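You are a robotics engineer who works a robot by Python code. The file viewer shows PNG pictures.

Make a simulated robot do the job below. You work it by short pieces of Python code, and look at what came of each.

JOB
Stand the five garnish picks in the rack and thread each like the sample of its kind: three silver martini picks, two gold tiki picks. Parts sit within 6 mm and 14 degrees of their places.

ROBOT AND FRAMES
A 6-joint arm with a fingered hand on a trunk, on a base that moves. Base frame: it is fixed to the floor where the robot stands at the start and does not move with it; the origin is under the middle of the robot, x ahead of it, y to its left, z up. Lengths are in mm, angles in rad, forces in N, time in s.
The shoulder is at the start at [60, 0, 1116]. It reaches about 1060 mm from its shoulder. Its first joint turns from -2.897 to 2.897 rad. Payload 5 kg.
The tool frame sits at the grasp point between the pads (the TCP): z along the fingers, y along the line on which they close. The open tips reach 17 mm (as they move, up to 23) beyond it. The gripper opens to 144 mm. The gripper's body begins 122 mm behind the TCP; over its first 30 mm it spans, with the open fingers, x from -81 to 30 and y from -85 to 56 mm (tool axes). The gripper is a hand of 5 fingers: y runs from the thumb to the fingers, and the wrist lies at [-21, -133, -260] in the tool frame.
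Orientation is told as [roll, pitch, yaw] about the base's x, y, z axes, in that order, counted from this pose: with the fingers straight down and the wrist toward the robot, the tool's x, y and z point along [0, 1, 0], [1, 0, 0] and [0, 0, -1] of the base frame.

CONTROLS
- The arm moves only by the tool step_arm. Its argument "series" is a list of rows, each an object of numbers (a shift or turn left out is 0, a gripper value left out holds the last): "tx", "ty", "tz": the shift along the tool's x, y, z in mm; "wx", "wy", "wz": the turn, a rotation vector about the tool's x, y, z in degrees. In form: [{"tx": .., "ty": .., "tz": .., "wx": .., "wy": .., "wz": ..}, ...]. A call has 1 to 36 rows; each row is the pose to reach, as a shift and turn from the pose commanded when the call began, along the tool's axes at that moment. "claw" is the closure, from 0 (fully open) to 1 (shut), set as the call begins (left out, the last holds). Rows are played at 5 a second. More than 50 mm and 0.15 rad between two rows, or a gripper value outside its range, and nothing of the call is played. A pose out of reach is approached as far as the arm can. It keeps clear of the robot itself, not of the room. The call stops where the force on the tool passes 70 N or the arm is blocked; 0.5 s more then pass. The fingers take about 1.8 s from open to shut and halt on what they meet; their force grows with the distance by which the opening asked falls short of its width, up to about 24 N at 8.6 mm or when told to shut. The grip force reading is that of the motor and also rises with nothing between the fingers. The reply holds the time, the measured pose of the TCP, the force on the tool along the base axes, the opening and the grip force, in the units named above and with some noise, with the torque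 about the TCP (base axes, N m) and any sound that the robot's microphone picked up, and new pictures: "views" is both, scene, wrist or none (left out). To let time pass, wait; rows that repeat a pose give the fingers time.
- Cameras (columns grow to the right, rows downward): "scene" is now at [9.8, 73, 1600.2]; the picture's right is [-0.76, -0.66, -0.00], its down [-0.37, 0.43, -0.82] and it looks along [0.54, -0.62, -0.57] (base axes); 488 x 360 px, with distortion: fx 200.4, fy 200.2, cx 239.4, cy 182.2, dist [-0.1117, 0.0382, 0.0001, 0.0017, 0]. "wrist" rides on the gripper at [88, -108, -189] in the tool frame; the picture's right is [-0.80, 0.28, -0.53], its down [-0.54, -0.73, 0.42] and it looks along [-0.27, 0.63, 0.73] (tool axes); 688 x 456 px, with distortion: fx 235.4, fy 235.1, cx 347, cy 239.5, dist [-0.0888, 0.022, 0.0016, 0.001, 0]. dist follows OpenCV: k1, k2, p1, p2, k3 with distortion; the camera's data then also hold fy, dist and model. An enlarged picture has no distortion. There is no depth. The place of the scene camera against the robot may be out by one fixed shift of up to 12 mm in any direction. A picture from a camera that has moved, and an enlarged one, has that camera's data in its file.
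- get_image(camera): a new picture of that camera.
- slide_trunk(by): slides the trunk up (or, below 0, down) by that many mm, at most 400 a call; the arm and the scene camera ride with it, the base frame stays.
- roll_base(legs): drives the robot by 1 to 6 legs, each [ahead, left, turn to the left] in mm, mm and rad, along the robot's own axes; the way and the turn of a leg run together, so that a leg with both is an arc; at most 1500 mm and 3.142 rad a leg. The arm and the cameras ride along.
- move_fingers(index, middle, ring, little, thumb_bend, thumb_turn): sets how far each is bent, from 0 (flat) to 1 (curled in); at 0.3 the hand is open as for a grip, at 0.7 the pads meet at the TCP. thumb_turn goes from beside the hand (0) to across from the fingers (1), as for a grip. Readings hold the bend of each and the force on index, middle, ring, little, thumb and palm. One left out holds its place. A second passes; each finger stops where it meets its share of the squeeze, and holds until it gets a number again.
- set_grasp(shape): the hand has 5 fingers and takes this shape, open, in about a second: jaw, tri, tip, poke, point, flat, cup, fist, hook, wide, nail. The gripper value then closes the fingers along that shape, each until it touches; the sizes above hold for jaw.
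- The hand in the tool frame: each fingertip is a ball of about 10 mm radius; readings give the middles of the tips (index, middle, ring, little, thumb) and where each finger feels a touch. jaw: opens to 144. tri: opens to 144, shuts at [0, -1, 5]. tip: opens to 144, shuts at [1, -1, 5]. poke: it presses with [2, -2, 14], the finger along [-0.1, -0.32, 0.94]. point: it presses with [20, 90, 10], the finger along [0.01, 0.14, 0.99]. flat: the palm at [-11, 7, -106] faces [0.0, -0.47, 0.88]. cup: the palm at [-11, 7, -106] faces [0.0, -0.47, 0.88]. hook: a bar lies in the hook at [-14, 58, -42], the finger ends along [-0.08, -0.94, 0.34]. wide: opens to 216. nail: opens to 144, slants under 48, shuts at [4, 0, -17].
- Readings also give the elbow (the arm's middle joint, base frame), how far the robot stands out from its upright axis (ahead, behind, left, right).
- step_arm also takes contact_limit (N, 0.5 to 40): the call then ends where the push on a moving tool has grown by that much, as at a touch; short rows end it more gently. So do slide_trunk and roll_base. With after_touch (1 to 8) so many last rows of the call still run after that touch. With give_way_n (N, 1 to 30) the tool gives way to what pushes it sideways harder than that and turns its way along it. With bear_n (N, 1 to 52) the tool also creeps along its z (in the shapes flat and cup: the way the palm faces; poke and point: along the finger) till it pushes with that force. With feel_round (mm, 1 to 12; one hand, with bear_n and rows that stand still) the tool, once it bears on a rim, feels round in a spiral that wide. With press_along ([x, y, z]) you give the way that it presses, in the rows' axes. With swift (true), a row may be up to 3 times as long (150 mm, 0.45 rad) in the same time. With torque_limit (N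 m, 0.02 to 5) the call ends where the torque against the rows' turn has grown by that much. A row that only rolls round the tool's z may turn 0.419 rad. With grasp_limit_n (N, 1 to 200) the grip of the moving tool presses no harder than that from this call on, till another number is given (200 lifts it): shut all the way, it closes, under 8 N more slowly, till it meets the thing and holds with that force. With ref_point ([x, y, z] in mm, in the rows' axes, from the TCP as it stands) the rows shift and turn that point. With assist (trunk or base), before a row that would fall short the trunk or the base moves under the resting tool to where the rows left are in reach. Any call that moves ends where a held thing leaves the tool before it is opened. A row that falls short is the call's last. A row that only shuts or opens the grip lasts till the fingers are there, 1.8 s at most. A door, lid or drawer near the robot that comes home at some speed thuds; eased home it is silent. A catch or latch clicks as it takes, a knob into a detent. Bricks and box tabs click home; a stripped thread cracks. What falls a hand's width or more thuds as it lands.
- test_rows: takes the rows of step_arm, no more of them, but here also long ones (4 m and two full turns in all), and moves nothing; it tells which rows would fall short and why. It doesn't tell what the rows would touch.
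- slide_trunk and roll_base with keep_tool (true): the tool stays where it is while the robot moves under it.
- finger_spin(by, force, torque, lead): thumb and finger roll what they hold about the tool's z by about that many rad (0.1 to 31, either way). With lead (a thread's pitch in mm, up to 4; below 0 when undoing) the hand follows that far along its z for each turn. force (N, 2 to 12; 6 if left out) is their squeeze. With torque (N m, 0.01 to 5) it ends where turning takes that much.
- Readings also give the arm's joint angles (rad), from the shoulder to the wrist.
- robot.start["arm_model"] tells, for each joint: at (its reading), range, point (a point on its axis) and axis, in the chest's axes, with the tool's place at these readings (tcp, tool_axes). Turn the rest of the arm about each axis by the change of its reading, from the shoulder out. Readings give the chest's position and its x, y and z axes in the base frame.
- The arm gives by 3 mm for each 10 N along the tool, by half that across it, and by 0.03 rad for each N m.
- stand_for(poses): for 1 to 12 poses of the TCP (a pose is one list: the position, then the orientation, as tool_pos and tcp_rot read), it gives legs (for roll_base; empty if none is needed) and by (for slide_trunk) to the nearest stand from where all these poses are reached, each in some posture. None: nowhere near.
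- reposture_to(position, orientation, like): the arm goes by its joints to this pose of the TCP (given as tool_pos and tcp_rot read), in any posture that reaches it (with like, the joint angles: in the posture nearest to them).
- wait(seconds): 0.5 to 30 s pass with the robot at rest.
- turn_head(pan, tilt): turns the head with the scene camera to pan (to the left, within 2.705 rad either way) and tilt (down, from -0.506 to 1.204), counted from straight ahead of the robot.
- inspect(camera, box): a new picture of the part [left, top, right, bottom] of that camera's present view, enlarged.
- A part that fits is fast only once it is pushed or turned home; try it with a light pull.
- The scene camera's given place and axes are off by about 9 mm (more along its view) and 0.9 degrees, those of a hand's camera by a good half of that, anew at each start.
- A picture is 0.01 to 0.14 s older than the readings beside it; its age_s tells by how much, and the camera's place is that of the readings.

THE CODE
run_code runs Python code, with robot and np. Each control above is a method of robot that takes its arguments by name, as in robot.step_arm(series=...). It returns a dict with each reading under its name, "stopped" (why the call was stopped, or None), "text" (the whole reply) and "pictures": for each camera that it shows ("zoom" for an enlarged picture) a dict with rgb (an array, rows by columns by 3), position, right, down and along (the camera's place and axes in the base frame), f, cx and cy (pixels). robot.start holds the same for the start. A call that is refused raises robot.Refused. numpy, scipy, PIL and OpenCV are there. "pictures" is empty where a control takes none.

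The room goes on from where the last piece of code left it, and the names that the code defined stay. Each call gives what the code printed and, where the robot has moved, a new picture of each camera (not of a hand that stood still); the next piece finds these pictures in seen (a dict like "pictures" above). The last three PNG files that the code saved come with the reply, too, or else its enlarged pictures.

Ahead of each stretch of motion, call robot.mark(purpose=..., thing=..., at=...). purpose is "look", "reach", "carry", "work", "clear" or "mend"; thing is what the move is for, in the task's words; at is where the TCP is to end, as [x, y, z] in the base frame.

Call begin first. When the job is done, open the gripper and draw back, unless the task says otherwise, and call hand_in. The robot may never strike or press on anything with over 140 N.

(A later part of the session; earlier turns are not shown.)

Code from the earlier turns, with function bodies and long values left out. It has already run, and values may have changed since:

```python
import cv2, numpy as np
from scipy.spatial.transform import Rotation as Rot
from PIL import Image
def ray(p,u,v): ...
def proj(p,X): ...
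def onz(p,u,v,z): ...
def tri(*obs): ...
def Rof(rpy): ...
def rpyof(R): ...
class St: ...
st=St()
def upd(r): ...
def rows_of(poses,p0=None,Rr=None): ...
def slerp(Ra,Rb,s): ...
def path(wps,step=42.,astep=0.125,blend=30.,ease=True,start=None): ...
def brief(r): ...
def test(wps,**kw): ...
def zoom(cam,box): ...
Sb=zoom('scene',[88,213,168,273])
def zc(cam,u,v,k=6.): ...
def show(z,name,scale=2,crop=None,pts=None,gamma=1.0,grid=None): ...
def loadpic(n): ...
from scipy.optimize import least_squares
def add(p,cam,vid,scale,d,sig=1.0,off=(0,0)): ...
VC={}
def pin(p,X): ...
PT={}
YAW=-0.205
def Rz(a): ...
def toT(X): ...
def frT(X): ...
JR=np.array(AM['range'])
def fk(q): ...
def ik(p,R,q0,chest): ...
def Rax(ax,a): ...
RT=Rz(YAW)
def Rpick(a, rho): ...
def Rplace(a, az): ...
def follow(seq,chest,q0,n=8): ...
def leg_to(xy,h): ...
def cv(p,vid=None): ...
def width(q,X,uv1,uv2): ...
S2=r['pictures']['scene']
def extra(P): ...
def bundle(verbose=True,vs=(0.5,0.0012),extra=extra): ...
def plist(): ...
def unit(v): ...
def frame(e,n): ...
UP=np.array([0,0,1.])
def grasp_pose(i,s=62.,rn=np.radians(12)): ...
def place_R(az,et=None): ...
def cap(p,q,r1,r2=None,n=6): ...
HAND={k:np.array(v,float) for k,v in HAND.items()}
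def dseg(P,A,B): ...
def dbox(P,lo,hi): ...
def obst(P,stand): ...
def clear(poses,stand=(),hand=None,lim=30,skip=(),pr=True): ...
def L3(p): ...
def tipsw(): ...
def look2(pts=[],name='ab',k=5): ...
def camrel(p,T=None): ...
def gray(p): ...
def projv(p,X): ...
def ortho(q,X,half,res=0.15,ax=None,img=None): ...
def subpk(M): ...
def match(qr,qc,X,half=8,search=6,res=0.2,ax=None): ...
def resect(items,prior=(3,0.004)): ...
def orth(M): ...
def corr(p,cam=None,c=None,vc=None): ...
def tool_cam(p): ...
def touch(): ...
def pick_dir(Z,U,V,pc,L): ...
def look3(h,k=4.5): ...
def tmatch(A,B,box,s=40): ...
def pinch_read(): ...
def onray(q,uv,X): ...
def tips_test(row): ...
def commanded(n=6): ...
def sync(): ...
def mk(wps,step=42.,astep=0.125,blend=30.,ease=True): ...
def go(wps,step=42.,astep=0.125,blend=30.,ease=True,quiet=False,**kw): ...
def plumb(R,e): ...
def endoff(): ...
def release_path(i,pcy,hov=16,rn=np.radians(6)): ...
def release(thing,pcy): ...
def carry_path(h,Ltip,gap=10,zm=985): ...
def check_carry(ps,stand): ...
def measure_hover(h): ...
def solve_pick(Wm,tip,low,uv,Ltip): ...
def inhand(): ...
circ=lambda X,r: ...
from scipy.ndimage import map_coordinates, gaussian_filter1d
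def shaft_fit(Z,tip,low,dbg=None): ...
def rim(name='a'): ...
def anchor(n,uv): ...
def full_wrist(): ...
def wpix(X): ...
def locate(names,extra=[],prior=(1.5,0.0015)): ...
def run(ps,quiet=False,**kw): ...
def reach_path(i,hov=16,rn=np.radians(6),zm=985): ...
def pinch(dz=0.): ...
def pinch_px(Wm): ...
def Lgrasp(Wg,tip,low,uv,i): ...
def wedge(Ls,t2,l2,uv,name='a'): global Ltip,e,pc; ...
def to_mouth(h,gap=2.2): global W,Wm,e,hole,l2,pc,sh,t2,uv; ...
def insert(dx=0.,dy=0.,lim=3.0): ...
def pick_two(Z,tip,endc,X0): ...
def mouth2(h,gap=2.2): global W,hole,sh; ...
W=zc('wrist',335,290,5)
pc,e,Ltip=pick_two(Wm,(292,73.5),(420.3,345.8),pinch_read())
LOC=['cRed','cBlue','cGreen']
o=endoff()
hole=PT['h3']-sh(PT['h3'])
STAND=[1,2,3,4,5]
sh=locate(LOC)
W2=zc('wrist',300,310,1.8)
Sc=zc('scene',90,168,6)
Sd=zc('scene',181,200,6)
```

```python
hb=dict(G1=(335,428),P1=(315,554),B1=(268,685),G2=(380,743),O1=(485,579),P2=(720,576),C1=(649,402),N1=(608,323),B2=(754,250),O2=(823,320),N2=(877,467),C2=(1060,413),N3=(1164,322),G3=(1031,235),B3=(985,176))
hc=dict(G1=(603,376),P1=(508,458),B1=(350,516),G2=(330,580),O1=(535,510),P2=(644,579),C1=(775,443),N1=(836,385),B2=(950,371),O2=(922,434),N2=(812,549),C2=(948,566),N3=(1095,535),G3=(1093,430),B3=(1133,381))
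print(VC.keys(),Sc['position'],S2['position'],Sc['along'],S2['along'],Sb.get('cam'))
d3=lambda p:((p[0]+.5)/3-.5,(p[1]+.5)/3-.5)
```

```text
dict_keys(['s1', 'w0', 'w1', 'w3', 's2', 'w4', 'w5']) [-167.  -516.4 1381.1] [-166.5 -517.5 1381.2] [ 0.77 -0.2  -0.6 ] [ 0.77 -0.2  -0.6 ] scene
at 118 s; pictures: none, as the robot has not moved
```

```python
qb=cv(Sb,'s1');qc_=cv(Sc,'s2')
GT={}
for n in hb:
    X,er=tri((qb,*d3(hb[n])),(qc_,*d3(hc[n])));GT[n]=X;print(n,toT(X).round(1),er.round(2))
for n,(a,b) in dict(NL=((234,990),(150,720)),NR=((1325,452),(1108,697)),FR=((1140,108),(1352,400)),FL=((160,527),(528,416))).items():
    X,er=tri((qb,*d3(a)),(qc_,*d3(b)));print(n,toT(X).round(1),er.round(2))
for n,(a,b) in dict(d1=((625,775),(None)),d2=((990,598),(791,686)),d3=((1208,271),(1217,527)),d4=((514,374),(795,411)),d5=((843,238),(1071,403))).items():
    if b: X,er=tri((qb,*d3(a)),(qc_,*d3(b)));print(n,toT(X).round(1),er.round(2))
for n in GT:
    ds=sorted([(np.linalg.norm((GT[m]-GT[n])[:2]),m) for m in GT if m!=n])[:3]
    print(n,[(m,round(d),round(np.degrees(np.arctan2(*toT(GT[m]-GT[n])[1::-1])))) for d,m in ds])
# glasses
for n,(a,b) in dict(glG=((1074,655),(526,686)),).items():
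    X,er=tri((qb,*d3(a)),(qc_,*d3(b)));print(n,toT(X).round(1),er.round(2))
for k,v in HAND.items(): print(k,v[::max(1,len(v)//6)].round().tolist())
```

```text
G1 [814.2 214.3 891.6] [0.46 0.46]
P1 [780.3 226.3 882.9] [0.23 0.23]
B1 [735.3 239.5 890. ] [0.82 0.82]
G2 [697.8 219.8 891.7] [0.74 0.74]
O1 [739.7 191.7 887.9] [0.69 0.69]
P2 [707.4 144.1 883.8] [0.23 0.23]
C1 [779.2 146.4 885.8] [0.68 0.68]
N1 [818.3 149.8 884.2] [0.41 0.41]
B2 [815.  110.9 890.2] [0.13 0.13]
O2 [778.3 101.6 888.3] [0.58 0.58]
N2 [718.1 102.8 885.5] [0.45 0.45]
C2 [706.5  58.9 885.7] [0.34 0.34]
N3 [723.2  26.3 884.5] [0.42 0.42]
G3 [771.6  46.8 891.9] [0.62 0.62]
B3 [805.   50.8 890.4] [0.36 0.36]
NL [669.5 262.7 865.7] [0.35 0.35]
NR [668.3   4.5 865.2] [0.12 0.12]
FR [833.4   4.1 866.3] [0.03 0.03]
FL [834.6 261.4 866.7] [0.6 0.6]
d2 [671.8  90.8 869.2] [0.39 0.39]
d3 [750.3   9.1 869.7] [0.36 0.36]
d4 [831.7 176.3 868.5] [0.18 0.18]
d5 [830.1  89.9 869. ] [0.61 0.61]
G1 [('P1', 36, 161), ('N1', 65, -86), ('C1', 76, -117)]
P1 [('G1', 36, -19), ('B1', 47, 164), ('O1', 53, -140)]
B1 [('G2', 42, -152), ('P1', 47, -16), ('O1', 48, -85)]
G2 [('B1', 42, 28), ('O1', 50, -34), ('P2', 76, -83)]
O1 [('B1', 48, 95), ('G2', 50, 146), ('P1', 53, 40)]
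P2 [('N2', 43, -75), ('O1', 58, 56), ('C1', 72, 2)]
C1 [('N1', 39, 5), ('O2', 45, -91), ('B2', 50, -45)]
N1 [('B2', 39, -95), ('C1', 39, -175), ('O2', 63, -130)]
B2 [('O2', 38, -166), ('N1', 39, 85), ('C1', 50, 135)]
O2 [('B2', 38, 14), ('C1', 45, 89), ('G3', 55, -97)]
N2 [('P2', 43, 105), ('C2', 45, -105), ('O2', 60, -1)]
C2 [('N3', 37, -63), ('N2', 45, 75), ('G3', 66, -11)]
N3 [('C2', 37, 117), ('G3', 53, 23), ('N2', 77, 94)]
G3 [('B3', 34, 7), ('N3', 53, -157), ('O2', 55, 83)]
B3 [('G3', 34, -173), ('O2', 57, 118), ('B2', 61, 81)]
glG [583.9  78.6 930.7] [0.17 0.17]
thumb [[0.0, -13.0, 4.0, 11.0], [0.0, -20.0, -12.0, 12.0], [0.0, -24.0, -22.0, 14.0], [0.0, -35.0, -44.0, 15.0], [0.0, -42.0, -58.0, 18.0], [1.0, -47.0, -89.0, 22.0]]
index [[2.0, 10.0, 6.0, 10.0], [4.0, 16.0, -8.0, 11.0], [5.0, 20.0, -18.0, 11.0], [7.0, 31.0, -34.0, 11.0], [8.0, 38.0, -45.0, 11.0], [12.0, 40.0, -71.0, 13.0]]
curl [[-12.0, -5.0, -66.0, 10.0], [-14.0, 21.0, -38.0, 11.0], [-36.0, -10.0, -78.0, 10.0], [-39.0, 21.0, -45.0, 11.0], [-52.0, -12.0, -88.0, 10.0], [-62.0, 21.0, -56.0, 11.0]]
palm [[12.0, 38.0, -92.0, 17.0], [0.0, -28.0, -138.0, 24.0], [-15.0, 5.0, -115.0, 21.0], [-40.0, 38.0, -92.0, 17.0], [-33.0, -28.0, -138.0, 24.0], [-56.0, 5.0, -115.0, 21.0]]
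wrist [[-21.0, -58.0, -162.0, 34.0], [-21.0, -70.0, -177.0, 37.0], [-21.0, -82.0, -192.0, 40.0], [-21.0, -100.0, -216.0, 48.0], [-21.0, -113.0, -234.0, 52.0], [-21.0, -126.0, -251.0, 56.0]]
cam [[90.0, -116.0, -202.0, 10.0], [68.0, -109.0, -200.0, 10.0], [46.0, -102.0, -197.0, 10.0], [23.0, -94.0, -195.0, 10.0], [1.0, -87.0, -192.0, 10.0], [-21.0, -80.0, -190.0, 10.0], [90.0, -117.0, -204.0, 21.0]]
at 118 s; pictures: none, as the robot has not moved
```

```python
for q,pts in ((qb,[(0,492),(300,375),(700,210),(1200,3),(0,455),(700,180),(0,440),(700,165)]),(qc_,[(0,379),(700,366),(1460,353),(0,352),(700,340),(1460,325),(700,318)])):
    print([toT(onz(q,*d3(p),860)).round(1)[:2].tolist() for p in pts])
# pictures of junction
Sx=zc('scene',100,157,6)
show(Sb,'a',4,crop=(0,40,330,190),gamma=0.8,grid=20)
# sizes
cb=dict(G1=(352,456),B1=(287,711),G2=(402,773),O1=(501,603),C1=(660,423),N1=(620,342),B2=(766,277),O2=(834,345),N2=(888,490),C2=(1069,435),N3=(1173,343),G3=(1044,261),B3=(995,200))
DIM=dict(G=(20,24.5),B=(18,23),N=(19,18),C=(20,19),O=(24,21),P=(26,16))
def outline(q,top,k,n=16,axis=UP):
    D,H=DIM[k];c=top-axis*H/2;F=frame(axis,[1,0.1,0]);a1,a2=F[:,1],F[:,2]
    th=np.linspace(0,2*np.pi,48,endpoint=False)
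    if k=='P': prof=[(D/2,-H/2),(D/2,H/2)]
    else:
        b=H/2/np.sqrt(1-(7.5/D)**2);prof=[(D/2*np.sqrt(1-(z/b)**2),z) for z in np.linspace(-H/2,H/2,21)]
    P=np.array([c+r*(np.cos(t)*a1+np.sin(t)*a2)+z*axis for r,z in prof for t in th])
    d=P-q['position'];z=d@q['along'];uv=np.stack([q['cx']+q['f']*(d@q['right'])/z,q['cy']+q['f']*(d@q['down'])/z],1)
    return cv2.convexHull(uv.astype(np.float32))[:,0]
def draw(Z,q,items,name,scale=3,crop=None,gamma=0.8,pts=None):
    im=show(Z,None,scale,crop=crop,gamma=gamma,pts=pts);x0,y0=(max(int(crop[0]),0),max(int(crop[1]),0)) if crop is not None else (0,0)
    for it in items:
        top,k=it[:2];ax=it[2] if len(it)>2 else UP
        for h in (outline(q,top,k,axis=ax),np.array([pin(q,top+3.7*(frame(ax,[1,0.1,0])[:,1]*np.cos(t)+frame(ax,[1,0.1,0])[:,2]*np.sin(t))) for t in np.linspace(0,6.283,20)])):
            cv2.polylines(im,[np.round(((h-[x0,y0]+.5)*scale-.5)*16).astype(np.int32)],True,(0,255,255),1,cv2.LINE_AA,4)
    if name: Image.fromarray(im).save(name+'.png')
    return im
draw(Sb,qb,[(GT[n],n[0]) for n in GT],'b',4,crop=(60,40,420,290))
draw(Sc,qc_,[(GT[n],n[0]) for n in GT],'c',4.5,crop=(90,110,410,230))
```

```text
[[882.1, 296.6], [878.8, 225.7], [878.0, 121.5], [877.2, -26.6], [897.2, 295.6], [891.3, 118.8], [903.4, 295.2], [898.1, 117.5]]
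[[881.8, 460.5], [879.1, 236.3], [875.3, -12.2], [900.8, 474.4], [897.5, 246.6], [895.2, -4.6], [913.5, 255.7]]
at 118 s; pictures: a.png, b.png, c.png
```

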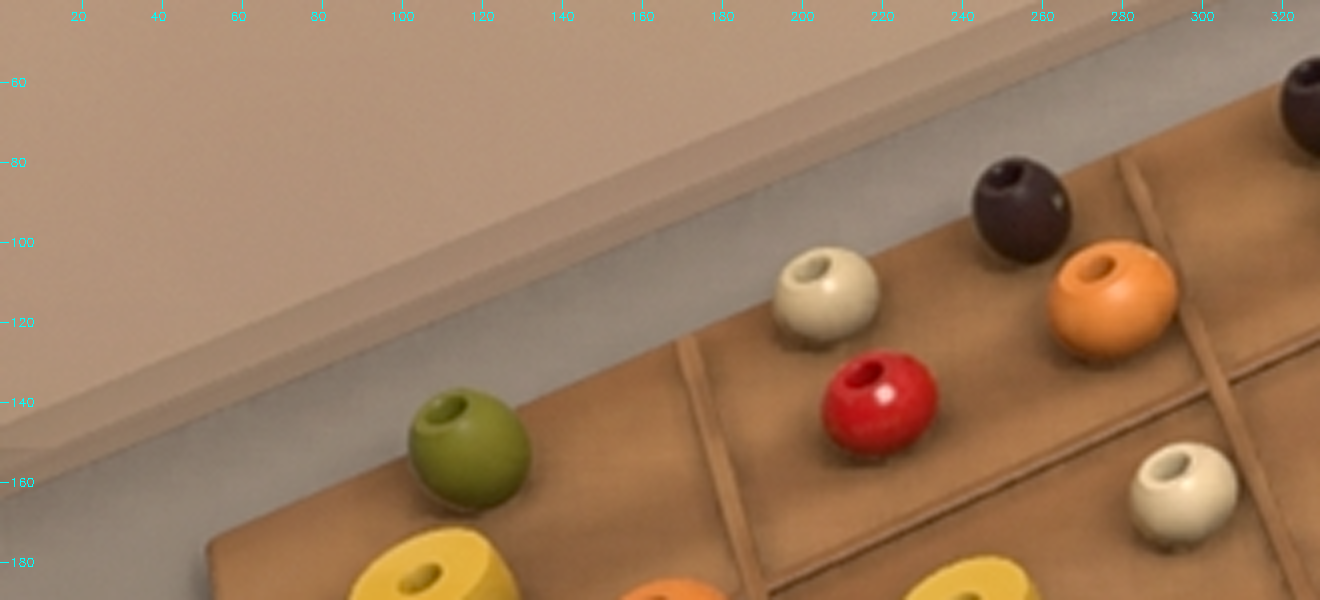

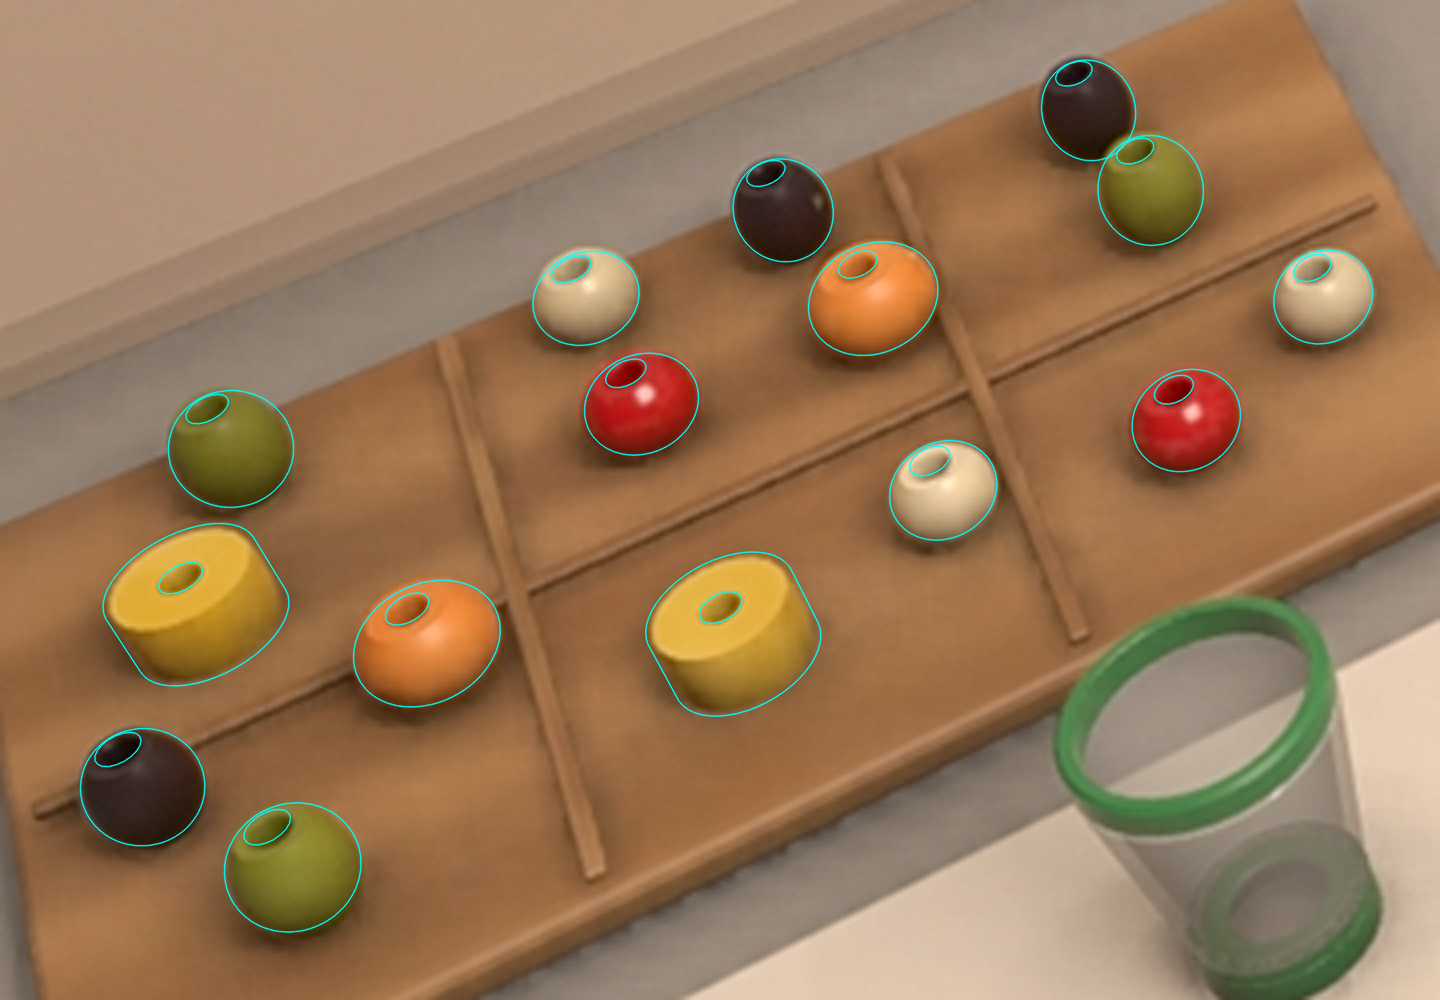

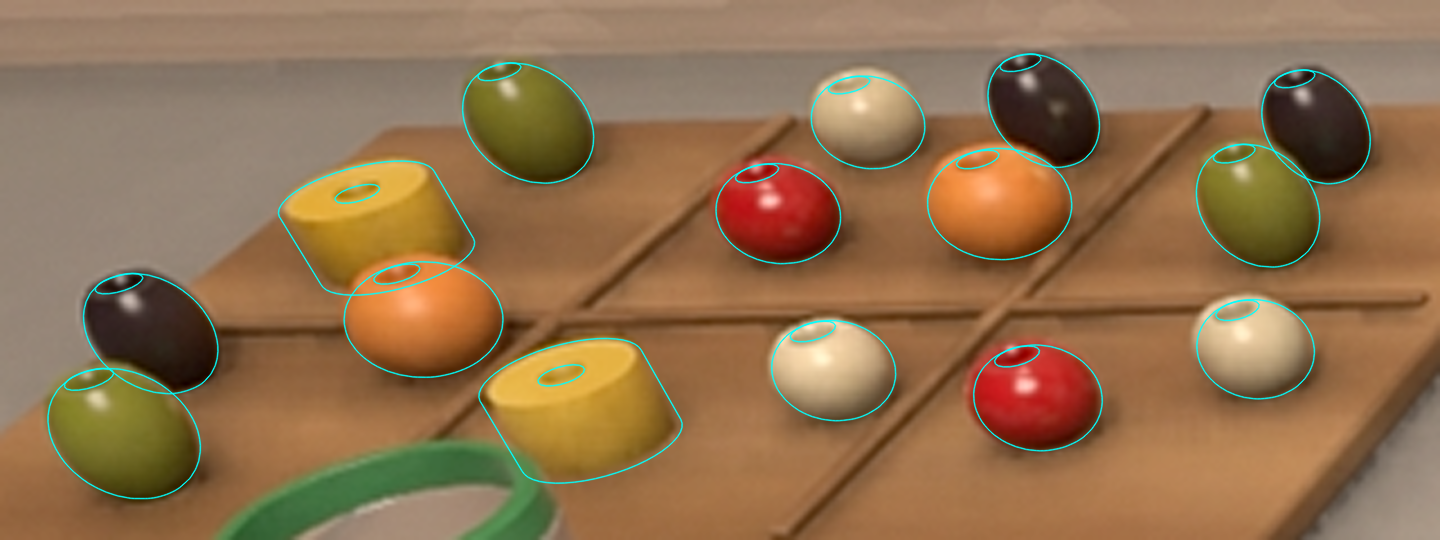

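```python
DIM=dict(G=(20,25),B=(18,23),N=(19,18),C=(20,19),O=(24,21),P=(24.5,16))
NAME=dict(G='green olive',B='black olive',N='cream onion',C='red cherry',O='orange ball',P='pineapple ring')
ZB=867.0
GC={n:np.r_[GT[n][:2],ZB+DIM[n[0]][1]/2] for n in GT}
HAND0={k:v.copy() for k,v in HAND.items()}
print(HAND0['curl'][::3].round().tolist());print(HAND0['palm'][::2].round().tolist())
def handw(w):
    H={k:v.copy() for k,v in HAND0.items()}
    for k,s,y0 in (('thumb',-1,-13),('index',1,10)):
        f=np.clip((H[k][:,2]+100)/105,0,1);tipy=-0.5+s*(10+w/2);H[k][:,1]+=(tipy-y0)*f
        if k=='thumb': H[k][:2,3]=10.3
    return H
def Rg_(psi,beta,alpha=0.):
    psi,beta,alpha=np.radians([psi,beta,alpha])
    R0=RT@Rz(psi)@np.array([[0,1,0],[1,0,0],[0,0,-1.]]).T
    # vertical up in tool frame = (sin b,0,-cos b)
    return R0@Rot.from_rotvec([0,beta,0]).as_matrix()@Rot.from_rotvec([alpha,0,0]).as_matrix()
print(Rg_(0,10).T@UP, rpyof(Rg_(0,0)))
def dgar(P,c,k):
    D,H=DIM[k];r=np.linalg.norm(P[:,:2]-c[:2],axis=1);z=P[:,2]-c[2]
    if k=='P': return np.hypot(np.maximum(r-D/2,0),np.maximum(abs(z)-H/2,0))
    h=max(H/2+0.8-D/2,0);return np.hypot(r,np.maximum(abs(z)-h,0))-D/2
ON={h:[] for h in range(1,6)}   # threaded kinds
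ZC=13.4
def seat(h,extra=None):
    return PT[f'h{h}']+[0,0,ZC+sum(DIM[k][1] for k in ON[h])+(DIM[extra][1]/2 if extra else 0)]
def obst2(P,left,on=None):
    on=ON if on is None else on
    d=obst(P,STAND);Q=toT(P);d['wall']=877-Q[:,0];del d['table']
    d['glass']=dbox(Q,[425,-283,850],[625,600,935])
    for n in left: d[n]=dgar(P,GC[n],n[0])
    for h in on:
        z=ZC
        for k in on[h]:
            d[f'pick{h}']=np.minimum(d[f'pick{h}'],dgar(P,PT[f'h{h}']+[0,0,z+DIM[k][1]/2],k));z+=DIM[k][1]
    return d
def clr(poses,w,left,skip=(),lim=30,on=None,hand=None):
    best={};H=hand or handw(w)
    for k,S in H.items():
        P=np.vstack([p+S[:,:3]@R.T for p,R in poses]);rr=np.tile(S[:,3],len(poses))
        for n,d in obst2(P,left,on).items():
            v=(d-rr).min()
            if n not in skip and v<best.get(n,(lim,))[0]: best[n]=(round(v),k)
    return best
PIN=np.array([1.0,-0.5,5.2])
for beta in (5,10):
  for psi in (-160,-150,-140,-130,-120,-110):
    R=Rg_(psi,beta);p=seat(3,'G')-R@PIN;print(beta,psi,clr([(p,R)],28,[],skip=('rack',)))
```

```text
[[-12.0, -5.0, -66.0, 10.0], [-13.0, 1.0, -47.0, 10.0], [-14.0, 5.0, -35.0, 10.0], [-14.0, 21.0, -38.0, 11.0], [-14.0, 32.0, -40.0, 11.0], [-14.0, 38.0, -69.0, 13.0], [-36.0, -10.0, -78.0, 10.0], [-38.0, -1.0, -56.0, 10.0], [-39.0, 5.0, -42.0, 10.0], [-39.0, 21.0, -45.0, 11.0], [-39.0, 32.0, -47.0, 11.0], [-40.0, 38.0, -76.0, 13.0], [-52.0, -12.0, -88.0, 10.0], [-58.0, -2.0, -67.0, 10.0], [-62.0, 5.0, -53.0, 10.0], [-62.0, 21.0, -56.0, 11.0], [-62.0, 32.0, -58.0, 11.0], [-65.0, 38.0, -87.0, 13.0]]
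[[12.0, 38.0, -92.0, 17.0], [6.0, 5.0, -115.0, 21.0], [0.0, -28.0, -138.0, 24.0], [-14.0, 38.0, -92.0, 17.0], [-15.0, 5.0, -115.0, 21.0], [-16.0, -28.0, -138.0, 24.0], [-40.0, 38.0, -92.0, 17.0], [-36.0, 5.0, -115.0, 21.0], [-33.0, -28.0, -138.0, 24.0], [-64.0, 38.0, -92.0, 17.0], [-56.0, 5.0, -115.0, 21.0], [-48.0, -28.0, -138.0, 24.0]]
[ 0.17  0.   -0.98] [ 0.   0.  -0.2]
5 -160 {'pick3': (7, 'curl'), 'pick2': (8, 'curl')}
5 -150 {'pick2': (14, 'curl'), 'pick3': (7, 'curl')}
5 -140 {'pick2': (18, 'thumb'), 'pick3': (7, 'curl'), 'pick4': (27, 'index')}
5 -130 {'pick2': (11, 'thumb'), 'pick3': (7, 'curl'), 'pick4': (20, 'index')}
5 -120 {'pick2': (3, 'thumb'), 'pick3': (7, 'curl'), 'pick4': (12, 'index')}
5 -110 {'pick2': (-3, 'thumb'), 'pick3': (7, 'curl'), 'pick4': (5, 'index')}
10 -160 {'pick2': (4, 'curl'), 'pick3': (10, 'curl')}
10 -150 {'pick2': (11, 'curl'), 'pick3': (10, 'curl')}
10 -140 {'pick2': (12, 'thumb'), 'pick3': (10, 'curl')}
10 -130 {'pick2': (4, 'thumb'), 'pick3': (10, 'curl'), 'pick4': (26, 'index')}
10 -120 {'pick2': (-3, 'thumb'), 'pick3': (10, 'curl'), 'pick4': (18, 'index')}
10 -110 {'pick2': (-8, 'thumb'), 'pick3': (10, 'curl'), 'pick4': (10, 'index')}
at 118 s; pictures: none, as the robot has not moved
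```

```python
BETA=8
def chest_at(bx,by,z=1116,h=YAW): 
    p=frT([bx,by,0]);return (np.array([p[0]-2.5,p[1]+1.5,z]),h)
q_now=np.array(st.r['joint angles'])
def okq(q,e): return e<1 and np.all((q>=JR[:,0]+0.08*(JR[:,1]>0))&(q<=JR[:,1]-0.08*(JR[:,1]>0))) and q[3]>0.35
for by in (-40,-100):
    ch=chest_at(10,by);print('--- by',by)
    seq=[]
    for h,psi in ((1,-140),(3,-143),(4,-143),(5,-143),(5,-60)):
        R=Rg_(psi,BETA);seq.append((f'h{h} {psi}',seat(h,'G')-R@PIN,R))
    R=Rg_(-100,BETA);seq.append(('mid',frT([560,-200,1010]),R))
    for n,psi in (('N3',-60),('B3',-90),('N1',-50),('G1',-70),('G1',-50),('G2',-80),('B1',-50)):
        R=Rg_(psi,BETA);seq.append((f'{n} {psi}',GC[n]-R@PIN,R))
    follow(seq,ch,q_now)
```

```text
--- by -40
h1 -140  [ 0.45  0.67  0.    1.5  -1.1   1.47  1.94] 0.0 elbow [ 294. -146. 1370.] wrist [ 619. -302. 1170.] 
h3 -143  [ 0.61  0.86  0.    1.18 -1.13  1.53  1.75] 0.0 elbow [ 309. -205. 1319.] wrist [ 624. -425. 1170.] 
h4 -143  [ 0.68  0.98  0.    0.96 -1.15  1.57  1.61] 0.0 elbow [ 314. -236. 1281.] wrist [ 623. -485. 1170.] 
h5 -143  [ 0.74  1.17  0.    0.61 -1.18  1.69  1.42] 0.0 elbow [ 320. -269. 1217.] wrist [ 622. -545. 1170.] 
h5 -60   [ 0.98  0.8   0.    1.28  0.06  0.48 -0.15] 0.0 elbow [ 224. -272. 1334.] wrist [ 434. -587. 1170.] 
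mid      [ 0.04  0.16  0.    2.   -1.12  1.28  1.79] 0.0 elbow [ 164.  -43. 1459.] wrist [ 527.  -59. 1265.] 
N3 -60   [-0.27  0.6   0.    1.72 -1.17  0.88  1.82] 0.0 elbow [ 291.   24. 1387.] wrist [ 606.  112. 1136.] 
B3 -90   [-0.32  1.02  0.    0.96 -1.14  1.58  1.69] 0.0 elbow [ 374.   62. 1268.] wrist [ 746.  184. 1138.] 
N1 -50   [-0.39  0.87  0.    1.23 -1.06  1.    1.52] 0.0 elbow [ 343.   73. 1313.] wrist [ 688.  214. 1136.] 
G1 -70   [-0.51  1.13  0.    0.77 -1.14  1.55  1.53] 0.0 elbow [ 362.  124. 1233.] wrist [ 713.  319. 1139.] 
G1 -50   [-0.48  0.94  0.    1.1  -1.06  1.12  1.5 ] 0.0 elbow [ 343.  103. 1292.] wrist [ 684.  278. 1139.] 
G2 -80   [-0.6   0.86  0.    1.25 -1.12  1.53  1.87] 0.0 elbow [ 310.  129. 1316.] wrist [ 617.  340. 1139.] 
B1 -50   [-0.57  0.78  0.    1.4  -1.11  1.08  1.7 ] 0.0 elbow [ 302.  110. 1340.] wrist [ 605.  303. 1138.] 
--- by -100
h1 -140  [ 0.35  0.61  0.    1.6  -1.08  1.49  2.02] 0.0 elbow [ 289. -180. 1384.] wrist [ 619. -302. 1170.] 
h3 -143  [ 0.53  0.76  0.    1.35 -1.12  1.51  1.85] 0.0 elbow [ 303. -236. 1346.] wrist [ 624. -425. 1170.] 
h4 -143  [ 0.61  0.85  0.    1.18 -1.13  1.53  1.75] 0.0 elbow [ 308. -265. 1319.] wrist [ 623. -485. 1170.] 
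h5 -143  [ 0.68  0.98  0.    0.96 -1.15  1.57  1.62] 0.0 elbow [ 313. -296. 1282.] wrist [ 622. -545. 1170.] 
h5 -60   [ 0.93  0.67  0.    1.51  0.04  0.36 -0.03] 0.0 elbow [ 218. -298. 1370.] wrist [ 434. -587. 1170.] 
mid      [-0.09  0.16  0.    1.99 -1.12  1.37  1.85] 0.0 elbow [ 164.  -90. 1459.] wrist [ 527.  -59. 1265.] 
N3 -60   [-0.37  0.64  0.    1.65 -1.15  0.97  1.83] 0.0 elbow [ 294.  -10. 1377.] wrist [ 606.  112. 1136.] 
B3 -90   [-0.39  1.11  0.    0.8  -1.17  1.71  1.65] 0.0 elbow [ 377.   30. 1238.] wrist [ 746.  184. 1138.] 
N1 -50   [-0.47  0.95  0.    1.09 -1.06  1.11  1.5 ] 0.0 elbow [ 346.   42. 1289.] wrist [ 688.  214. 1136.] 
G1 -70   [-0.57  1.43  0.    0.21 -1.26  1.87  1.28] 0.5 elbow [ 367.   95. 1127.] wrist [ 713.  319. 1139.] 
G1 -50   [-0.55  1.05  0.    0.9  -1.07  1.26  1.44] 0.0 elbow [ 347.   72. 1257.] wrist [ 684.  278. 1139.] 
G2 -80   [-0.67  0.98  0.    1.04 -1.14  1.68  1.81] 0.0 elbow [ 315.   99. 1281.] wrist [ 617.  340. 1139.] 
B1 -50   [-0.64  0.88  0.    1.23 -1.1   1.2   1.65] 0.0 elbow [ 306.   79. 1313.] wrist [ 605.  303. 1138.]
at 118 s; pictures: none, as the robot has not moved
```

```python
STAND_XY=(10,-55);CH=chest_at(*STAND_XY)
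PSIS=np.arange(-125,11,5)
def gz(n): return GC[n]+[0,0,dict(G=1.5,B=2.0,N=4.0,C=3.5,O=3.0,P=5.0)[n[0]]]
CL={};REACH={}
for n in GC:
    H=handw(DIM[n[0]][0]+9);S=np.vstack(list(H.values()));q=np.array([-0.4,0.8,0,1.3,-1.1,1.2,1.6])
    for psi in PSIS:
        R=Rg_(psi,BETA);p=gz(n)-R@PIN
        d=obst2(p+S[:,:3]@R.T,[m for m in GC if m!=n]);CL[n,psi]={k:(v-S[:,3]).min() for k,v in d.items()}
        qq,er,_=ik(p+[0,0,20],R,q,CH);REACH[n,psi]=okq(qq,er) and qq[3]>0.55 and qq[5]>0.3
def bestpsi(n,left,pref=-65):
    out=[]
    for psi in PSIS:
        if not REACH[n,psi]: continue
        c=CL[n,psi];v=min([c[m] for m in left if m!=n]+[c['wall']-4,c['card']-10,c['glass']-10]);out.append((min(v,16)-0.03*abs(psi-pref),round(v,1),int(psi)))
    return max(out)[1:]
for n in GC: print(n,bestpsi(n,list(GC)),bestpsi(n,[]),[int(p) for p in PSIS if REACH[n,p]][::100],max(p for p in PSIS if REACH[n,p]))
import itertools
def plan(kinds):
    best=None
    byk={k:[n for n in GC if n[0]==k] for k in DIM}
    from functools import lru_cache
    @lru_cache(None)
    def rec(left,i):
        if i==len(kinds): return (99,0,())
        res=[]
        for n in left:
            if n[0]!=kinds[i]: continue
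            v,psi=bestpsi(n,left);m,s,rest=rec(tuple(x for x in left if x!=n),i+1);res.append((min(m,v),s+min(v,16),((n,psi,v),)+rest))
        return max(res)
    return rec(tuple(GC),0)
for ks in ('GNBGNBGNBPCOPCO','PCOPCOGNBGNBGNB','GGGPPNNNCCBBBOO','PPGGGCCNNNOOBBB','PCOGNBPCOGNBGNB'):
    print(ks,plan(ks))
```

```text
G1 (np.float64(4.1), -70) (np.float64(24.3), -65) [-70] 10
P1 (np.float64(11.5), -80) (np.float64(58.1), -65) [-80] 10
B1 (np.float64(8.2), -55) (np.float64(28.2), -65) [-95] 5
G2 (np.float64(4.1), -45) (np.float64(5.2), -45) [-110] -5
O1 (np.float64(10.3), -5) (np.float64(32.7), -65) [-100] -5
P2 (np.float64(10.0), -35) (np.float64(14.1), -45) [-125] -15
C1 (np.float64(5.7), -60) (np.float64(59.3), -65) [-95] 0
N1 (np.float64(9.5), -50) (np.float64(20.3), -65) [-80] 5
B2 (np.float64(6.9), -40) (np.float64(23.6), -65) [-90] 0
O2 (np.float64(12.9), -45) (np.float64(60.2), -65) [-105] -10
N2 (np.float64(13.7), -20) (np.float64(17.2), -55) [-125] -15
C2 (np.float64(6.8), -20) (np.float64(13.2), -45) [-125] -20
N3 (np.float64(4.2), -25) (np.float64(16.1), -65) [-125] -25
G3 (np.float64(14.9), -65) (np.float64(64.5), -65) [-115] -15
B3 (np.float64(10.4), -60) (np.float64(33.6), -65) [-100] -5
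GNBGNBGNBPCOPCO (np.float64(4.1), np.float64(179.4), (('G3', -65, np.float64(14.9)), ('N3', -25, np.float64(4.2)), ('B2', -40, np.float64(6.9)), ('G2', -45, np.float64(4.1)), ('N1', -65, np.float64(17.2)), ('B3', -35, np.float64(16.5)), ('G1', -70, np.float64(4.1)), ('N2', -20, np.float64(13.7)), ('B1', -55, np.float64(8.2)), ('P2', -45, np.float64(14.1)), ('C2', -45, np.float64(13.2)), ('O1', -75, np.float64(17.0)), ('P1', -65, np.float64(36.5)), ('C1', -35, np.float64(16.3)), ('O2', -65, np.float64(60.2))))
PCOPCOGNBGNBGNB (np.float64(5.2), np.float64(194.70000000000005), (('P2', -35, np.float64(10.0)), ('C2', -20, np.float64(6.8)), ('O2', -45, np.float64(12.9)), ('P1', -80, np.float64(11.5)), ('C1', -85, np.float64(14.8)), ('O1', -5, np.float64(10.3)), ('G3', -70, np.float64(16.9)), ('N3', -65, np.float64(16.1)), ('B3', -65, np.float64(24.3)), ('G2', -45, np.float64(5.2)), ('N2', -55, np.float64(17.2)), ('B2', -45, np.float64(11.2)), ('G1', -65, np.float64(23.3)), ('N1', -65, np.float64(20.3)), ('B1', -65, np.float64(28.2))))
GGGPPNNNCCBBBOO (np.float64(4.1), np.float64(188.0), (('G3', -65, np.float64(14.9)), ('G2', -45, np.float64(4.1)), ('G1', -70, np.float64(4.1)), ('P2', -35, np.float64(10.0)), ('P1', -75, np.float64(18.2)), ('N2', -55, np.float64(16.3)), ('N3', -25, np.float64(4.2)), ('N1', -50, np.float64(9.5)), ('C2', -45, np.float64(13.2)), ('C1', -5, np.float64(16.4)), ('B3', -35, np.float64(16.5)), ('B2', -65, np.float64(17.5)), ('B1', -35, np.float64(16.6)), ('O2', -65, np.float64(45.0)), ('O1', -65, np.float64(32.7))))
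PPGGGCCNNNOOBBB (np.float64(4.1), np.float64(189.20000000000002), (('P2', -35, np.float64(10.0)), ('P1', -80, np.float64(11.5)), ('G3', -65, np.float64(14.9)), ('G2', -45, np.float64(4.1)), ('G1', -65, np.float64(23.3)), ('C2', -20, np.float64(6.8)), ('C1', -60, np.float64(5.7)), ('N3', -65, np.float64(16.1)), ('N2', -55, np.float64(17.2)), ('N1', -50, np.float64(9.5)), ('O2', -90, np.float64(14.7)), ('O1', -40, np.float64(16.5)), ('B3', -65, np.float64(24.3)), ('B2', -65, np.float64(23.6)), ('B1', -65, np.float64(28.2))))
PCOGNBPCOGNBGNB (np.float64(5.2), np.float64(203.50000000000003), (('P1', -80, np.float64(11.5)), ('C2', -20, np.float64(6.8)), ('O2', -45, np.float64(12.9)), ('G3', -70, np.float64(16.9)), ('N2', -15, np.float64(15.8)), ('B1', -35, np.float64(15.2)), ('P2', -45, np.float64(14.1)), ('C1', -85, np.float64(14.8)), ('O1', -85, np.float64(16.1)), ('G2', -45, np.float64(5.2)), ('N3', -65, np.float64(16.1)), ('B2', -45, np.float64(11.2)), ('G1', -65, np.float64(23.3)), ('N1', -65, np.float64(20.3)), ('B3', -65, np.float64(33.6))))
at 118 s; pictures: none, as the robot has not moved
```

```python
Se=zc('scene',50,190,4);show(Se,'a',3,gamma=0.8,pts=[pin(cv(Se,'s2'),frT([x,y,863])) for x in (500,600) for y in (0,100,200,300)])
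def obst2(P,left,on=None):
    on=ON if on is None else on
    d=obst(P,STAND);Q=toT(P);d['wall']=877-Q[:,0];del d['table']
    d['glass']=np.minimum(dbox(Q,[425,-283,850],[620,600,912]),np.minimum(dbox(Q,[425,-60,850],[612,110,935]),dbox(Q,[425,180,850],[612,600,935])))
    for n in left: d[n]=dgar(P,GC[n],n[0])
    for h in on:
        z=ZC
        for k in on[h]:
            d[f'pick{h}']=np.minimum(d[f'pick{h}'],dgar(P,PT[f'h{h}']+[0,0,z+DIM[k][1]/2],k));z+=DIM[k][1]
    return d
for n in GC:
    H=handw(DIM[n[0]][0]+9);S=np.vstack(list(H.values()))
    for psi in PSIS:
        R=Rg_(psi,BETA);p=gz(n)-R@PIN
        d=obst2(p+S[:,:3]@R.T,[m for m in GC if m!=n]);CL[n,psi]={k:float((v-S[:,3]).min()) for k,v in d.items()};CL[n,psi]['glass']+=7
from functools import lru_cache
PRE=dict(N='G',B='N',C='P',O='C');TOT=dict(G=3,N=3,B=3,P=2,C=2,O=2)
@lru_cache(None)
def bp(n,near): return bestpsi(n,near)
NEAR={n:{m for m in GC if m!=n and np.linalg.norm(GC[m]-GC[n])<70} for n in GC}
@lru_cache(None)
def rec(left):
    if not left: return (99,0,())
    cnt={k:TOT[k]-sum(n[0]==k for n in left) for k in TOT};res=[]
    for n in left:
        k=n[0]
        if k in PRE and cnt[k]>=cnt[PRE[k]]: continue
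        v,psi=bp(n,tuple(m for m in left if m in NEAR[n]));m,s,rest=rec(tuple(x for x in left if x!=n));res.append((min(m,v),s+min(v,16),((n,psi,float(v)),)+rest))
    return max(res)
print(rec(tuple(GC)))
for ks in ('PCOPCOGNBGNBGNB','PCOGNBPCOGNBGNB','GNBPCOGNBPCOGNB','GNBPCOPCOGNBGNB'):
    m,s,pl=plan(ks);print(ks,m,s,[(n,p,float(v)) for n,p,v in pl])
```

```text
(11.2, 221.50000000000003, (('P2', -20, 16.9), ('P1', -80, 11.5), ('G1', -65, 23.3), ('N3', -125, 11.9), ('C2', -55, 16.7), ('O2', -45, 12.9), ('C1', -85, 14.8), ('G3', -70, 16.9), ('N2', -65, 27.3), ('B2', -45, 11.2), ('B1', -35, 15.2), ('O1', -85, 16.1), ('G2', -55, 16.3), ('N1', -65, 20.3), ('B3', -65, 33.6)))
PCOPCOGNBGNBGNB 6.8 211.50000000000003 [('P2', -20, 16.9), ('C2', -20, 6.8), ('O2', -45, 12.9), ('P1', -80, 11.5), ('C1', -85, 14.8), ('O1', -5, 10.3), ('G3', -70, 16.9), ('N3', -65, 31.9), ('B3', -65, 24.3), ('G2', -55, 16.3), ('N2', -65, 27.3), ('B2', -45, 11.2), ('G1', -65, 23.3), ('N1', -65, 20.3), ('B1', -65, 43.5)]
PCOGNBPCOGNBGNB 6.8 216.4 [('P1', -80, 11.5), ('C2', -20, 6.8), ('O2', -45, 12.9), ('G3', -70, 16.9), ('N3', -65, 31.9), ('B1', -35, 15.2), ('P2', -20, 16.9), ('C1', -85, 14.8), ('O1', -85, 16.1), ('G2', -55, 16.3), ('N2', -65, 27.3), ('B2', -45, 11.2), ('G1', -65, 23.3), ('N1', -65, 20.3), ('B3', -65, 33.6)]
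GNBPCOGNBPCOGNB 9.5 223.00000000000003 [('G3', -65, 14.9), ('N1', -50, 9.5), ('B3', -35, 16.5), ('P1', -80, 11.5), ('C1', -5, 16.4), ('O2', -65, 22.0), ('G1', -65, 24.3), ('N3', -125, 11.9), ('B1', -35, 15.2), ('P2', -20, 16.9), ('C2', -55, 16.7), ('O1', -85, 16.1), ('G2', -55, 16.3), ('N2', -65, 27.3), ('B2', -65, 23.6)]
GNBPCOPCOGNBGNB 10.3 215.8 [('G3', -65, 14.9), ('N3', -125, 11.9), ('B3', -35, 16.5), ('P2', -20, 16.9), ('C2', -55, 16.7), ('O2', -45, 13.2), ('P1', -80, 11.5), ('C1', -85, 14.8), ('O1', -5, 10.3), ('G2', -55, 16.3), ('N2', -65, 27.3), ('B2', -45, 11.2), ('G1', -65, 23.3), ('N1', -65, 20.3), ('B1', -65, 43.5)]
at 118 s; pictures: a.png
```

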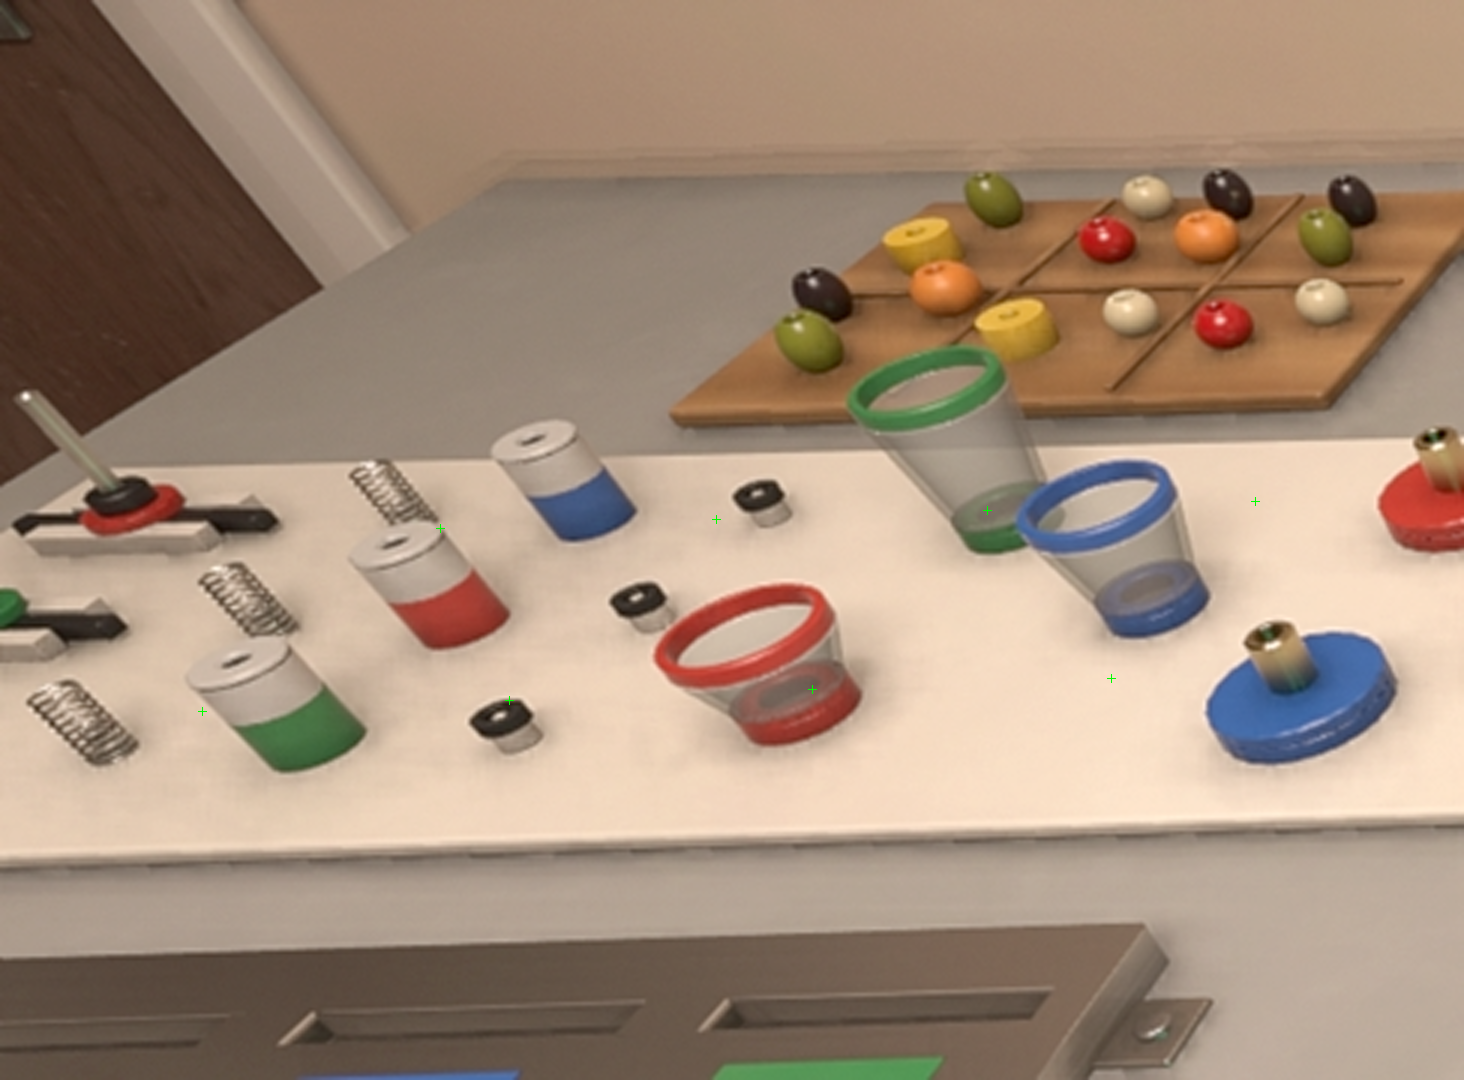

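```python
BETA=8
n='G3';R=Rg_(-65,BETA);pg=gz(n)-R@PIN
print(clr([(st.p+[0,0,z],st.R) for z in range(0,220,10)],8,[]))
dl=frT([108,635,0]);print(clr([(st.p+[0,0,215]+dl*s,st.R) for s in np.linspace(0,1,30)],8,list(GC),lim=100))
robot.mark(purpose='reach',thing='green olive',at=L3(pg))
r=upd(robot.slide_trunk(by=215));brief(r);sync()
leg=leg_to(frT([8,-55,0]),YAW);print(leg)
r=upd(robot.roll_base(legs=[leg]));brief(r);sync();print(r['text'])
```

```text
{'pick3': (21, 'index')}
{}
t 121.7 pos [393.2, -649.2, 1157.2] rot [0.816, 0.021, -1.75] F [-0.1, 0.1, 0.5] w 5.5 gf 0.0 ff [0.1, 0.0, 0.1, 0.0, 0.0, 0.0] stopped None
[113.08808638782864, 636.7405677160395, -0.0069999999999999785]
t 125.3 pos [636.3, -48.9, 1158.4] rot [0.817, 0.022, -1.753] F [0.7, -0.4, 0.7] w 5.4 gf 0.0 ff [0.0, 0.0, 0.0, 0.0, 0.0, 0.1] stopped None
t: 125.3
tool_pos: [636.3, -48.9, 1158.4]
tcp_rot: [0.817, 0.022, -1.753]
wrist_force: [0.7, -0.4, 0.7]
ft_torque: [0.02, 0.01, 0.02]
grip_width: 5.4
grip_force: 0.0
shape: tip
bend: [0.67, 0.93, 0.95, 0.96, 0.68, 1.0]
finger forces: [0.0, 0.0, 0.0, 0.0, 0.0, 0.1]
fingertips: [[1.0, 14.0, 6.2], [-12.0, -4.6, -66.2], [-34.8, -10.6, -79.0], [-52.0, -12.0, -87.8], [-0.1, -14.9, 4.9]]
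joint angles: [-0.628, 0.038, 0.0, 1.981, -1.477, 1.407, 2.543]
elbow: [105.7, -43.2, 1469.9]
trunk travel left (down, up): [-524.0, 66.0]
robot x, y, heading: [-1.5, -52.3, -0.209]
stands out: [645.0, 319.0, 324.0, 319.0]
chest position: [-1.4, -50.4, 1114.3]
chest axes: [[0.9788, -0.205, -0.0006], [0.205, 0.9788, -0.0006], [0.0007, 0.0005, 1.0]]
head pan, tilt: [-0.052, 0.648]
at 125 s; pictures: scene, wrist
```

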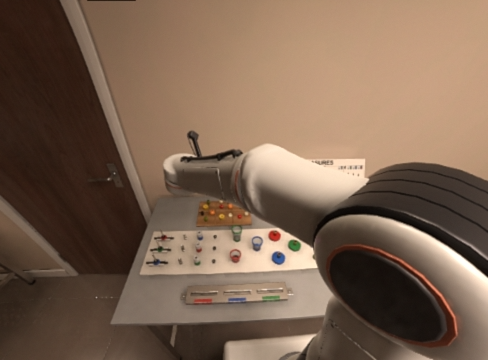

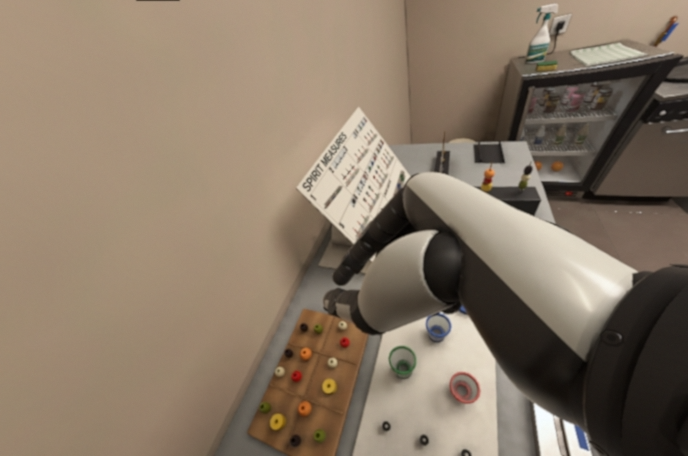

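```python
def resamp(h,N=72):
    h=np.vstack([h,h[:1]]).astype(float);s=np.r_[0,np.cumsum(np.linalg.norm(np.diff(h,axis=0),axis=1))];t=np.linspace(0,s[-1],N,endpoint=False)
    P=np.stack([np.interp(t,s,h[:,0]),np.interp(t,s,h[:,1])],1);T=np.roll(P,-1,0)-np.roll(P,1,0);T/=np.linalg.norm(T,axis=1)[:,None]
    Nn=np.stack([T[:,1],-T[:,0]],1)
    if np.mean(np.sum(Nn*(P-P.mean(0)),1))<0: Nn=-Nn
    return P,Nn
def feat(Z):
    if '_f' not in Z:
        im=cv2.GaussianBlur(Z['rgb'].astype(np.float32),(0,0),1.0)+6;L=np.log(im);m=L.mean(2,keepdims=True)
        Z['_f']=np.concatenate([(L-m)*2.5,m*0.6],2)
    return Z['_f']
def fit_out(Z,q,c,k,srch=2.5,axis=UP,free_scale=True,mask=None):
    """c: centre (in q's frame). returns centre pixel, scale, inlier share"""
    F=feat(Z);P,Nn=resamp(outline(q,c+axis*DIM[k][1]/2,k,axis=axis));c0=pin(q,c);ppm=q['f']/((c-q['position'])@q['along'])
    x=np.zeros(3);R0=np.sum((P-c0)*Nn,1)
    for s in (srch,srch*0.5,0.7):
        t=np.arange(-s*ppm-2,s*ppm+2.01,0.25);Pc=c0+(P-c0)*(1+x[2])+x[:2];S=Pc[:,None]+t[None,:,None]*Nn[:,None]
        g=sum(gaussian_filter1d(map_coordinates(F[...,ch],[S[...,1],S[...,0]],order=1,mode='nearest'),3,order=1,axis=1)**2 for ch in range(4))
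        i=np.argmax(g[:,6:-6],1)+6;d=t[i]+Nn@x[:2]+R0*x[2];w=np.sqrt(g[np.arange(len(i)),i]);w=np.minimum(w/np.median(w),1.3)
        ok=(Pc[:,0]>3)&(Pc[:,1]>3)&(Pc[:,0]<F.shape[1]-4)&(Pc[:,1]<F.shape[0]-4)
        if mask is not None: ok&=mask(Pc,Nn,ppm)
        w=w*ok
        r=least_squares(lambda y:np.r_[w*(Nn@y[:2]+R0*y[2]-d)/ppm,y[2]*(3 if free_scale else 100)],x,loss='cauchy',f_scale=0.25);x=r.x
    res=(Nn@x[:2]+R0*x[2]-d)/ppm;Z['_dbg']=(P+Nn*d[:,None])[ok]
    return c0+x[:2],1+x[2],float(np.mean((np.abs(res)<0.3)&ok))
S3=zc('scene',224,212,6);q3=cv(S3)
WB=[zc('wrist',315,345,5),zc('wrist',295,405,5)]
MS={}
for n in GC:
    uv,s,inl=fit_out(S3,q3,GC[n],n[0],3.5);a=onz(q3,*uv,GC[n][2])
    Zw=min(WB,key=lambda Z:abs(pin(cv(Z),GC[n])[1]-228));uv2,s2,inl2=fit_out(Zw,cv(Zw),GC[n],n[0],3.5);b=onz(cv(Zw),*uv2,GC[n][2])
    uv3,s3,inl3=fit_out(Sb,qb,GC[n],n[0]);uv4,s4,inl4=fit_out(Sc,qc_,GC[n],n[0]);X,er=tri((qb,*uv3),(qc_,*uv4))
    MS[n]=((S3,uv,inl),(Zw,uv2,inl2),(Sb,uv3,inl3),(Sc,uv4,inl4))
    print(n,'scene',toT(a-GC[n])[:2].round(1),round(s,2),round(inl,2),'| wrist',toT(b-GC[n])[:2].round(1),round(s2,2),round(inl2,2),'| old',toT(X-GC[n]).round(1),er.round(1),round(inl3,2),round(inl4,2))
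its=[(GC[n]+[0,0,DIM[n[0]][1]/2],n[0]) for n in GC]
draw(S3,q3,its,'a',3);draw(WB[0],cv(WB[0]),its,'b',2);draw(WB[1],cv(WB[1]),its,'c',2)
```

```text
G1 scene [-0.2  0.2] 0.92 0.69 | wrist [ 0.9 -1.5] 0.92 0.68 | old [ 0.3  0.  -0.6] [0.2 0.2] 0.49 0.5
P1 scene [2.  0.1] 1.01 0.65 | wrist [ 1.7 -1.4] 0.99 0.79 | old [0.6 0.1 0.5] [0. 0.] 0.64 0.47
B1 scene [-0.5  0.4] 0.97 0.64 | wrist [ 0.9 -1.1] 1.01 0.65 | old [ 0.2  0.3 -0.6] [0.7 0.7] 0.64 0.67
G2 scene [-1.9 -0.2] 0.92 0.6 | wrist [-0.3 -1.8] 0.96 0.65 | old [-1.6 -0.5 -0.3] [0.4 0.4] 0.46 0.5
O1 scene [-0.5 -0.4] 1.04 0.36 | wrist [ 0.8 -2.1] 1.0 0.67 | old [-2.1 -0.9  1.2] [0.1 0.1] 0.4 0.46
P2 scene [2.5 0.8] 1.02 0.6 | wrist [ 2.  -1.9] 0.99 0.67 | old [0.4 0.3 1.6] [0. 0.] 0.62 0.54
C1 scene [0.3 0.5] 0.98 0.82 | wrist [ 1.5 -1.6] 1.0 1.0 | old [ 0.1  0.2 -0.1] [0.2 0.2] 0.83 0.81
N1 scene [ 1.1 -0.4] 0.98 0.57 | wrist [ 1.6 -2.1] 1.02 0.78 | old [-0.5 -0.6  1.4] [0.3 0.3] 0.46 0.93
B2 scene [4.6 2.9] 1.1 0.4 | wrist [ 1.4 -1.1] 1.01 0.6 | old [-0.   0.1 -0. ] [0.3 0.3] 0.51 0.51
O2 scene [ 0.1 -0.1] 1.08 0.49 | wrist [ 0.9 -1.5] 1.01 0.4 | old [-0.8  0.5 -0.6] [0.6 0.6] 0.4 0.69
N2 scene [0.9 0. ] 1.0 0.69 | wrist [ 0.5 -2. ] 1.01 0.81 | old [-1.4 -0.3  2. ] [0.4 0.4] 0.74 0.74
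C2 scene [0.  0.4] 0.98 0.82 | wrist [ 0.6 -2.2] 1.0 0.9 | old [-0.6  0.2  0.3] [0.2 0.2] 0.85 0.88
N3 scene [ 0.3 -0.4] 0.99 0.53 | wrist [ 0.2 -2.8] 1.0 0.68 | old [-1.9 -0.5  2. ] [0.3 0.3] 0.56 0.76
G3 scene [ 3.8 -0.7] 0.99 0.26 | wrist [ 1.3 -2.7] 0.92 0.57 | old [-0.4 -0.2 -0.6] [0. 0.] 0.61 0.58
B3 scene [-0.1 -2.1] 0.44 0.49 | wrist [ 2.3 -1.5] 0.99 0.68 | old [1.1 0.3 1.7] [0. 0.] 0.5 0.65
at 125 s; pictures: a.png, b.png, c.png
```

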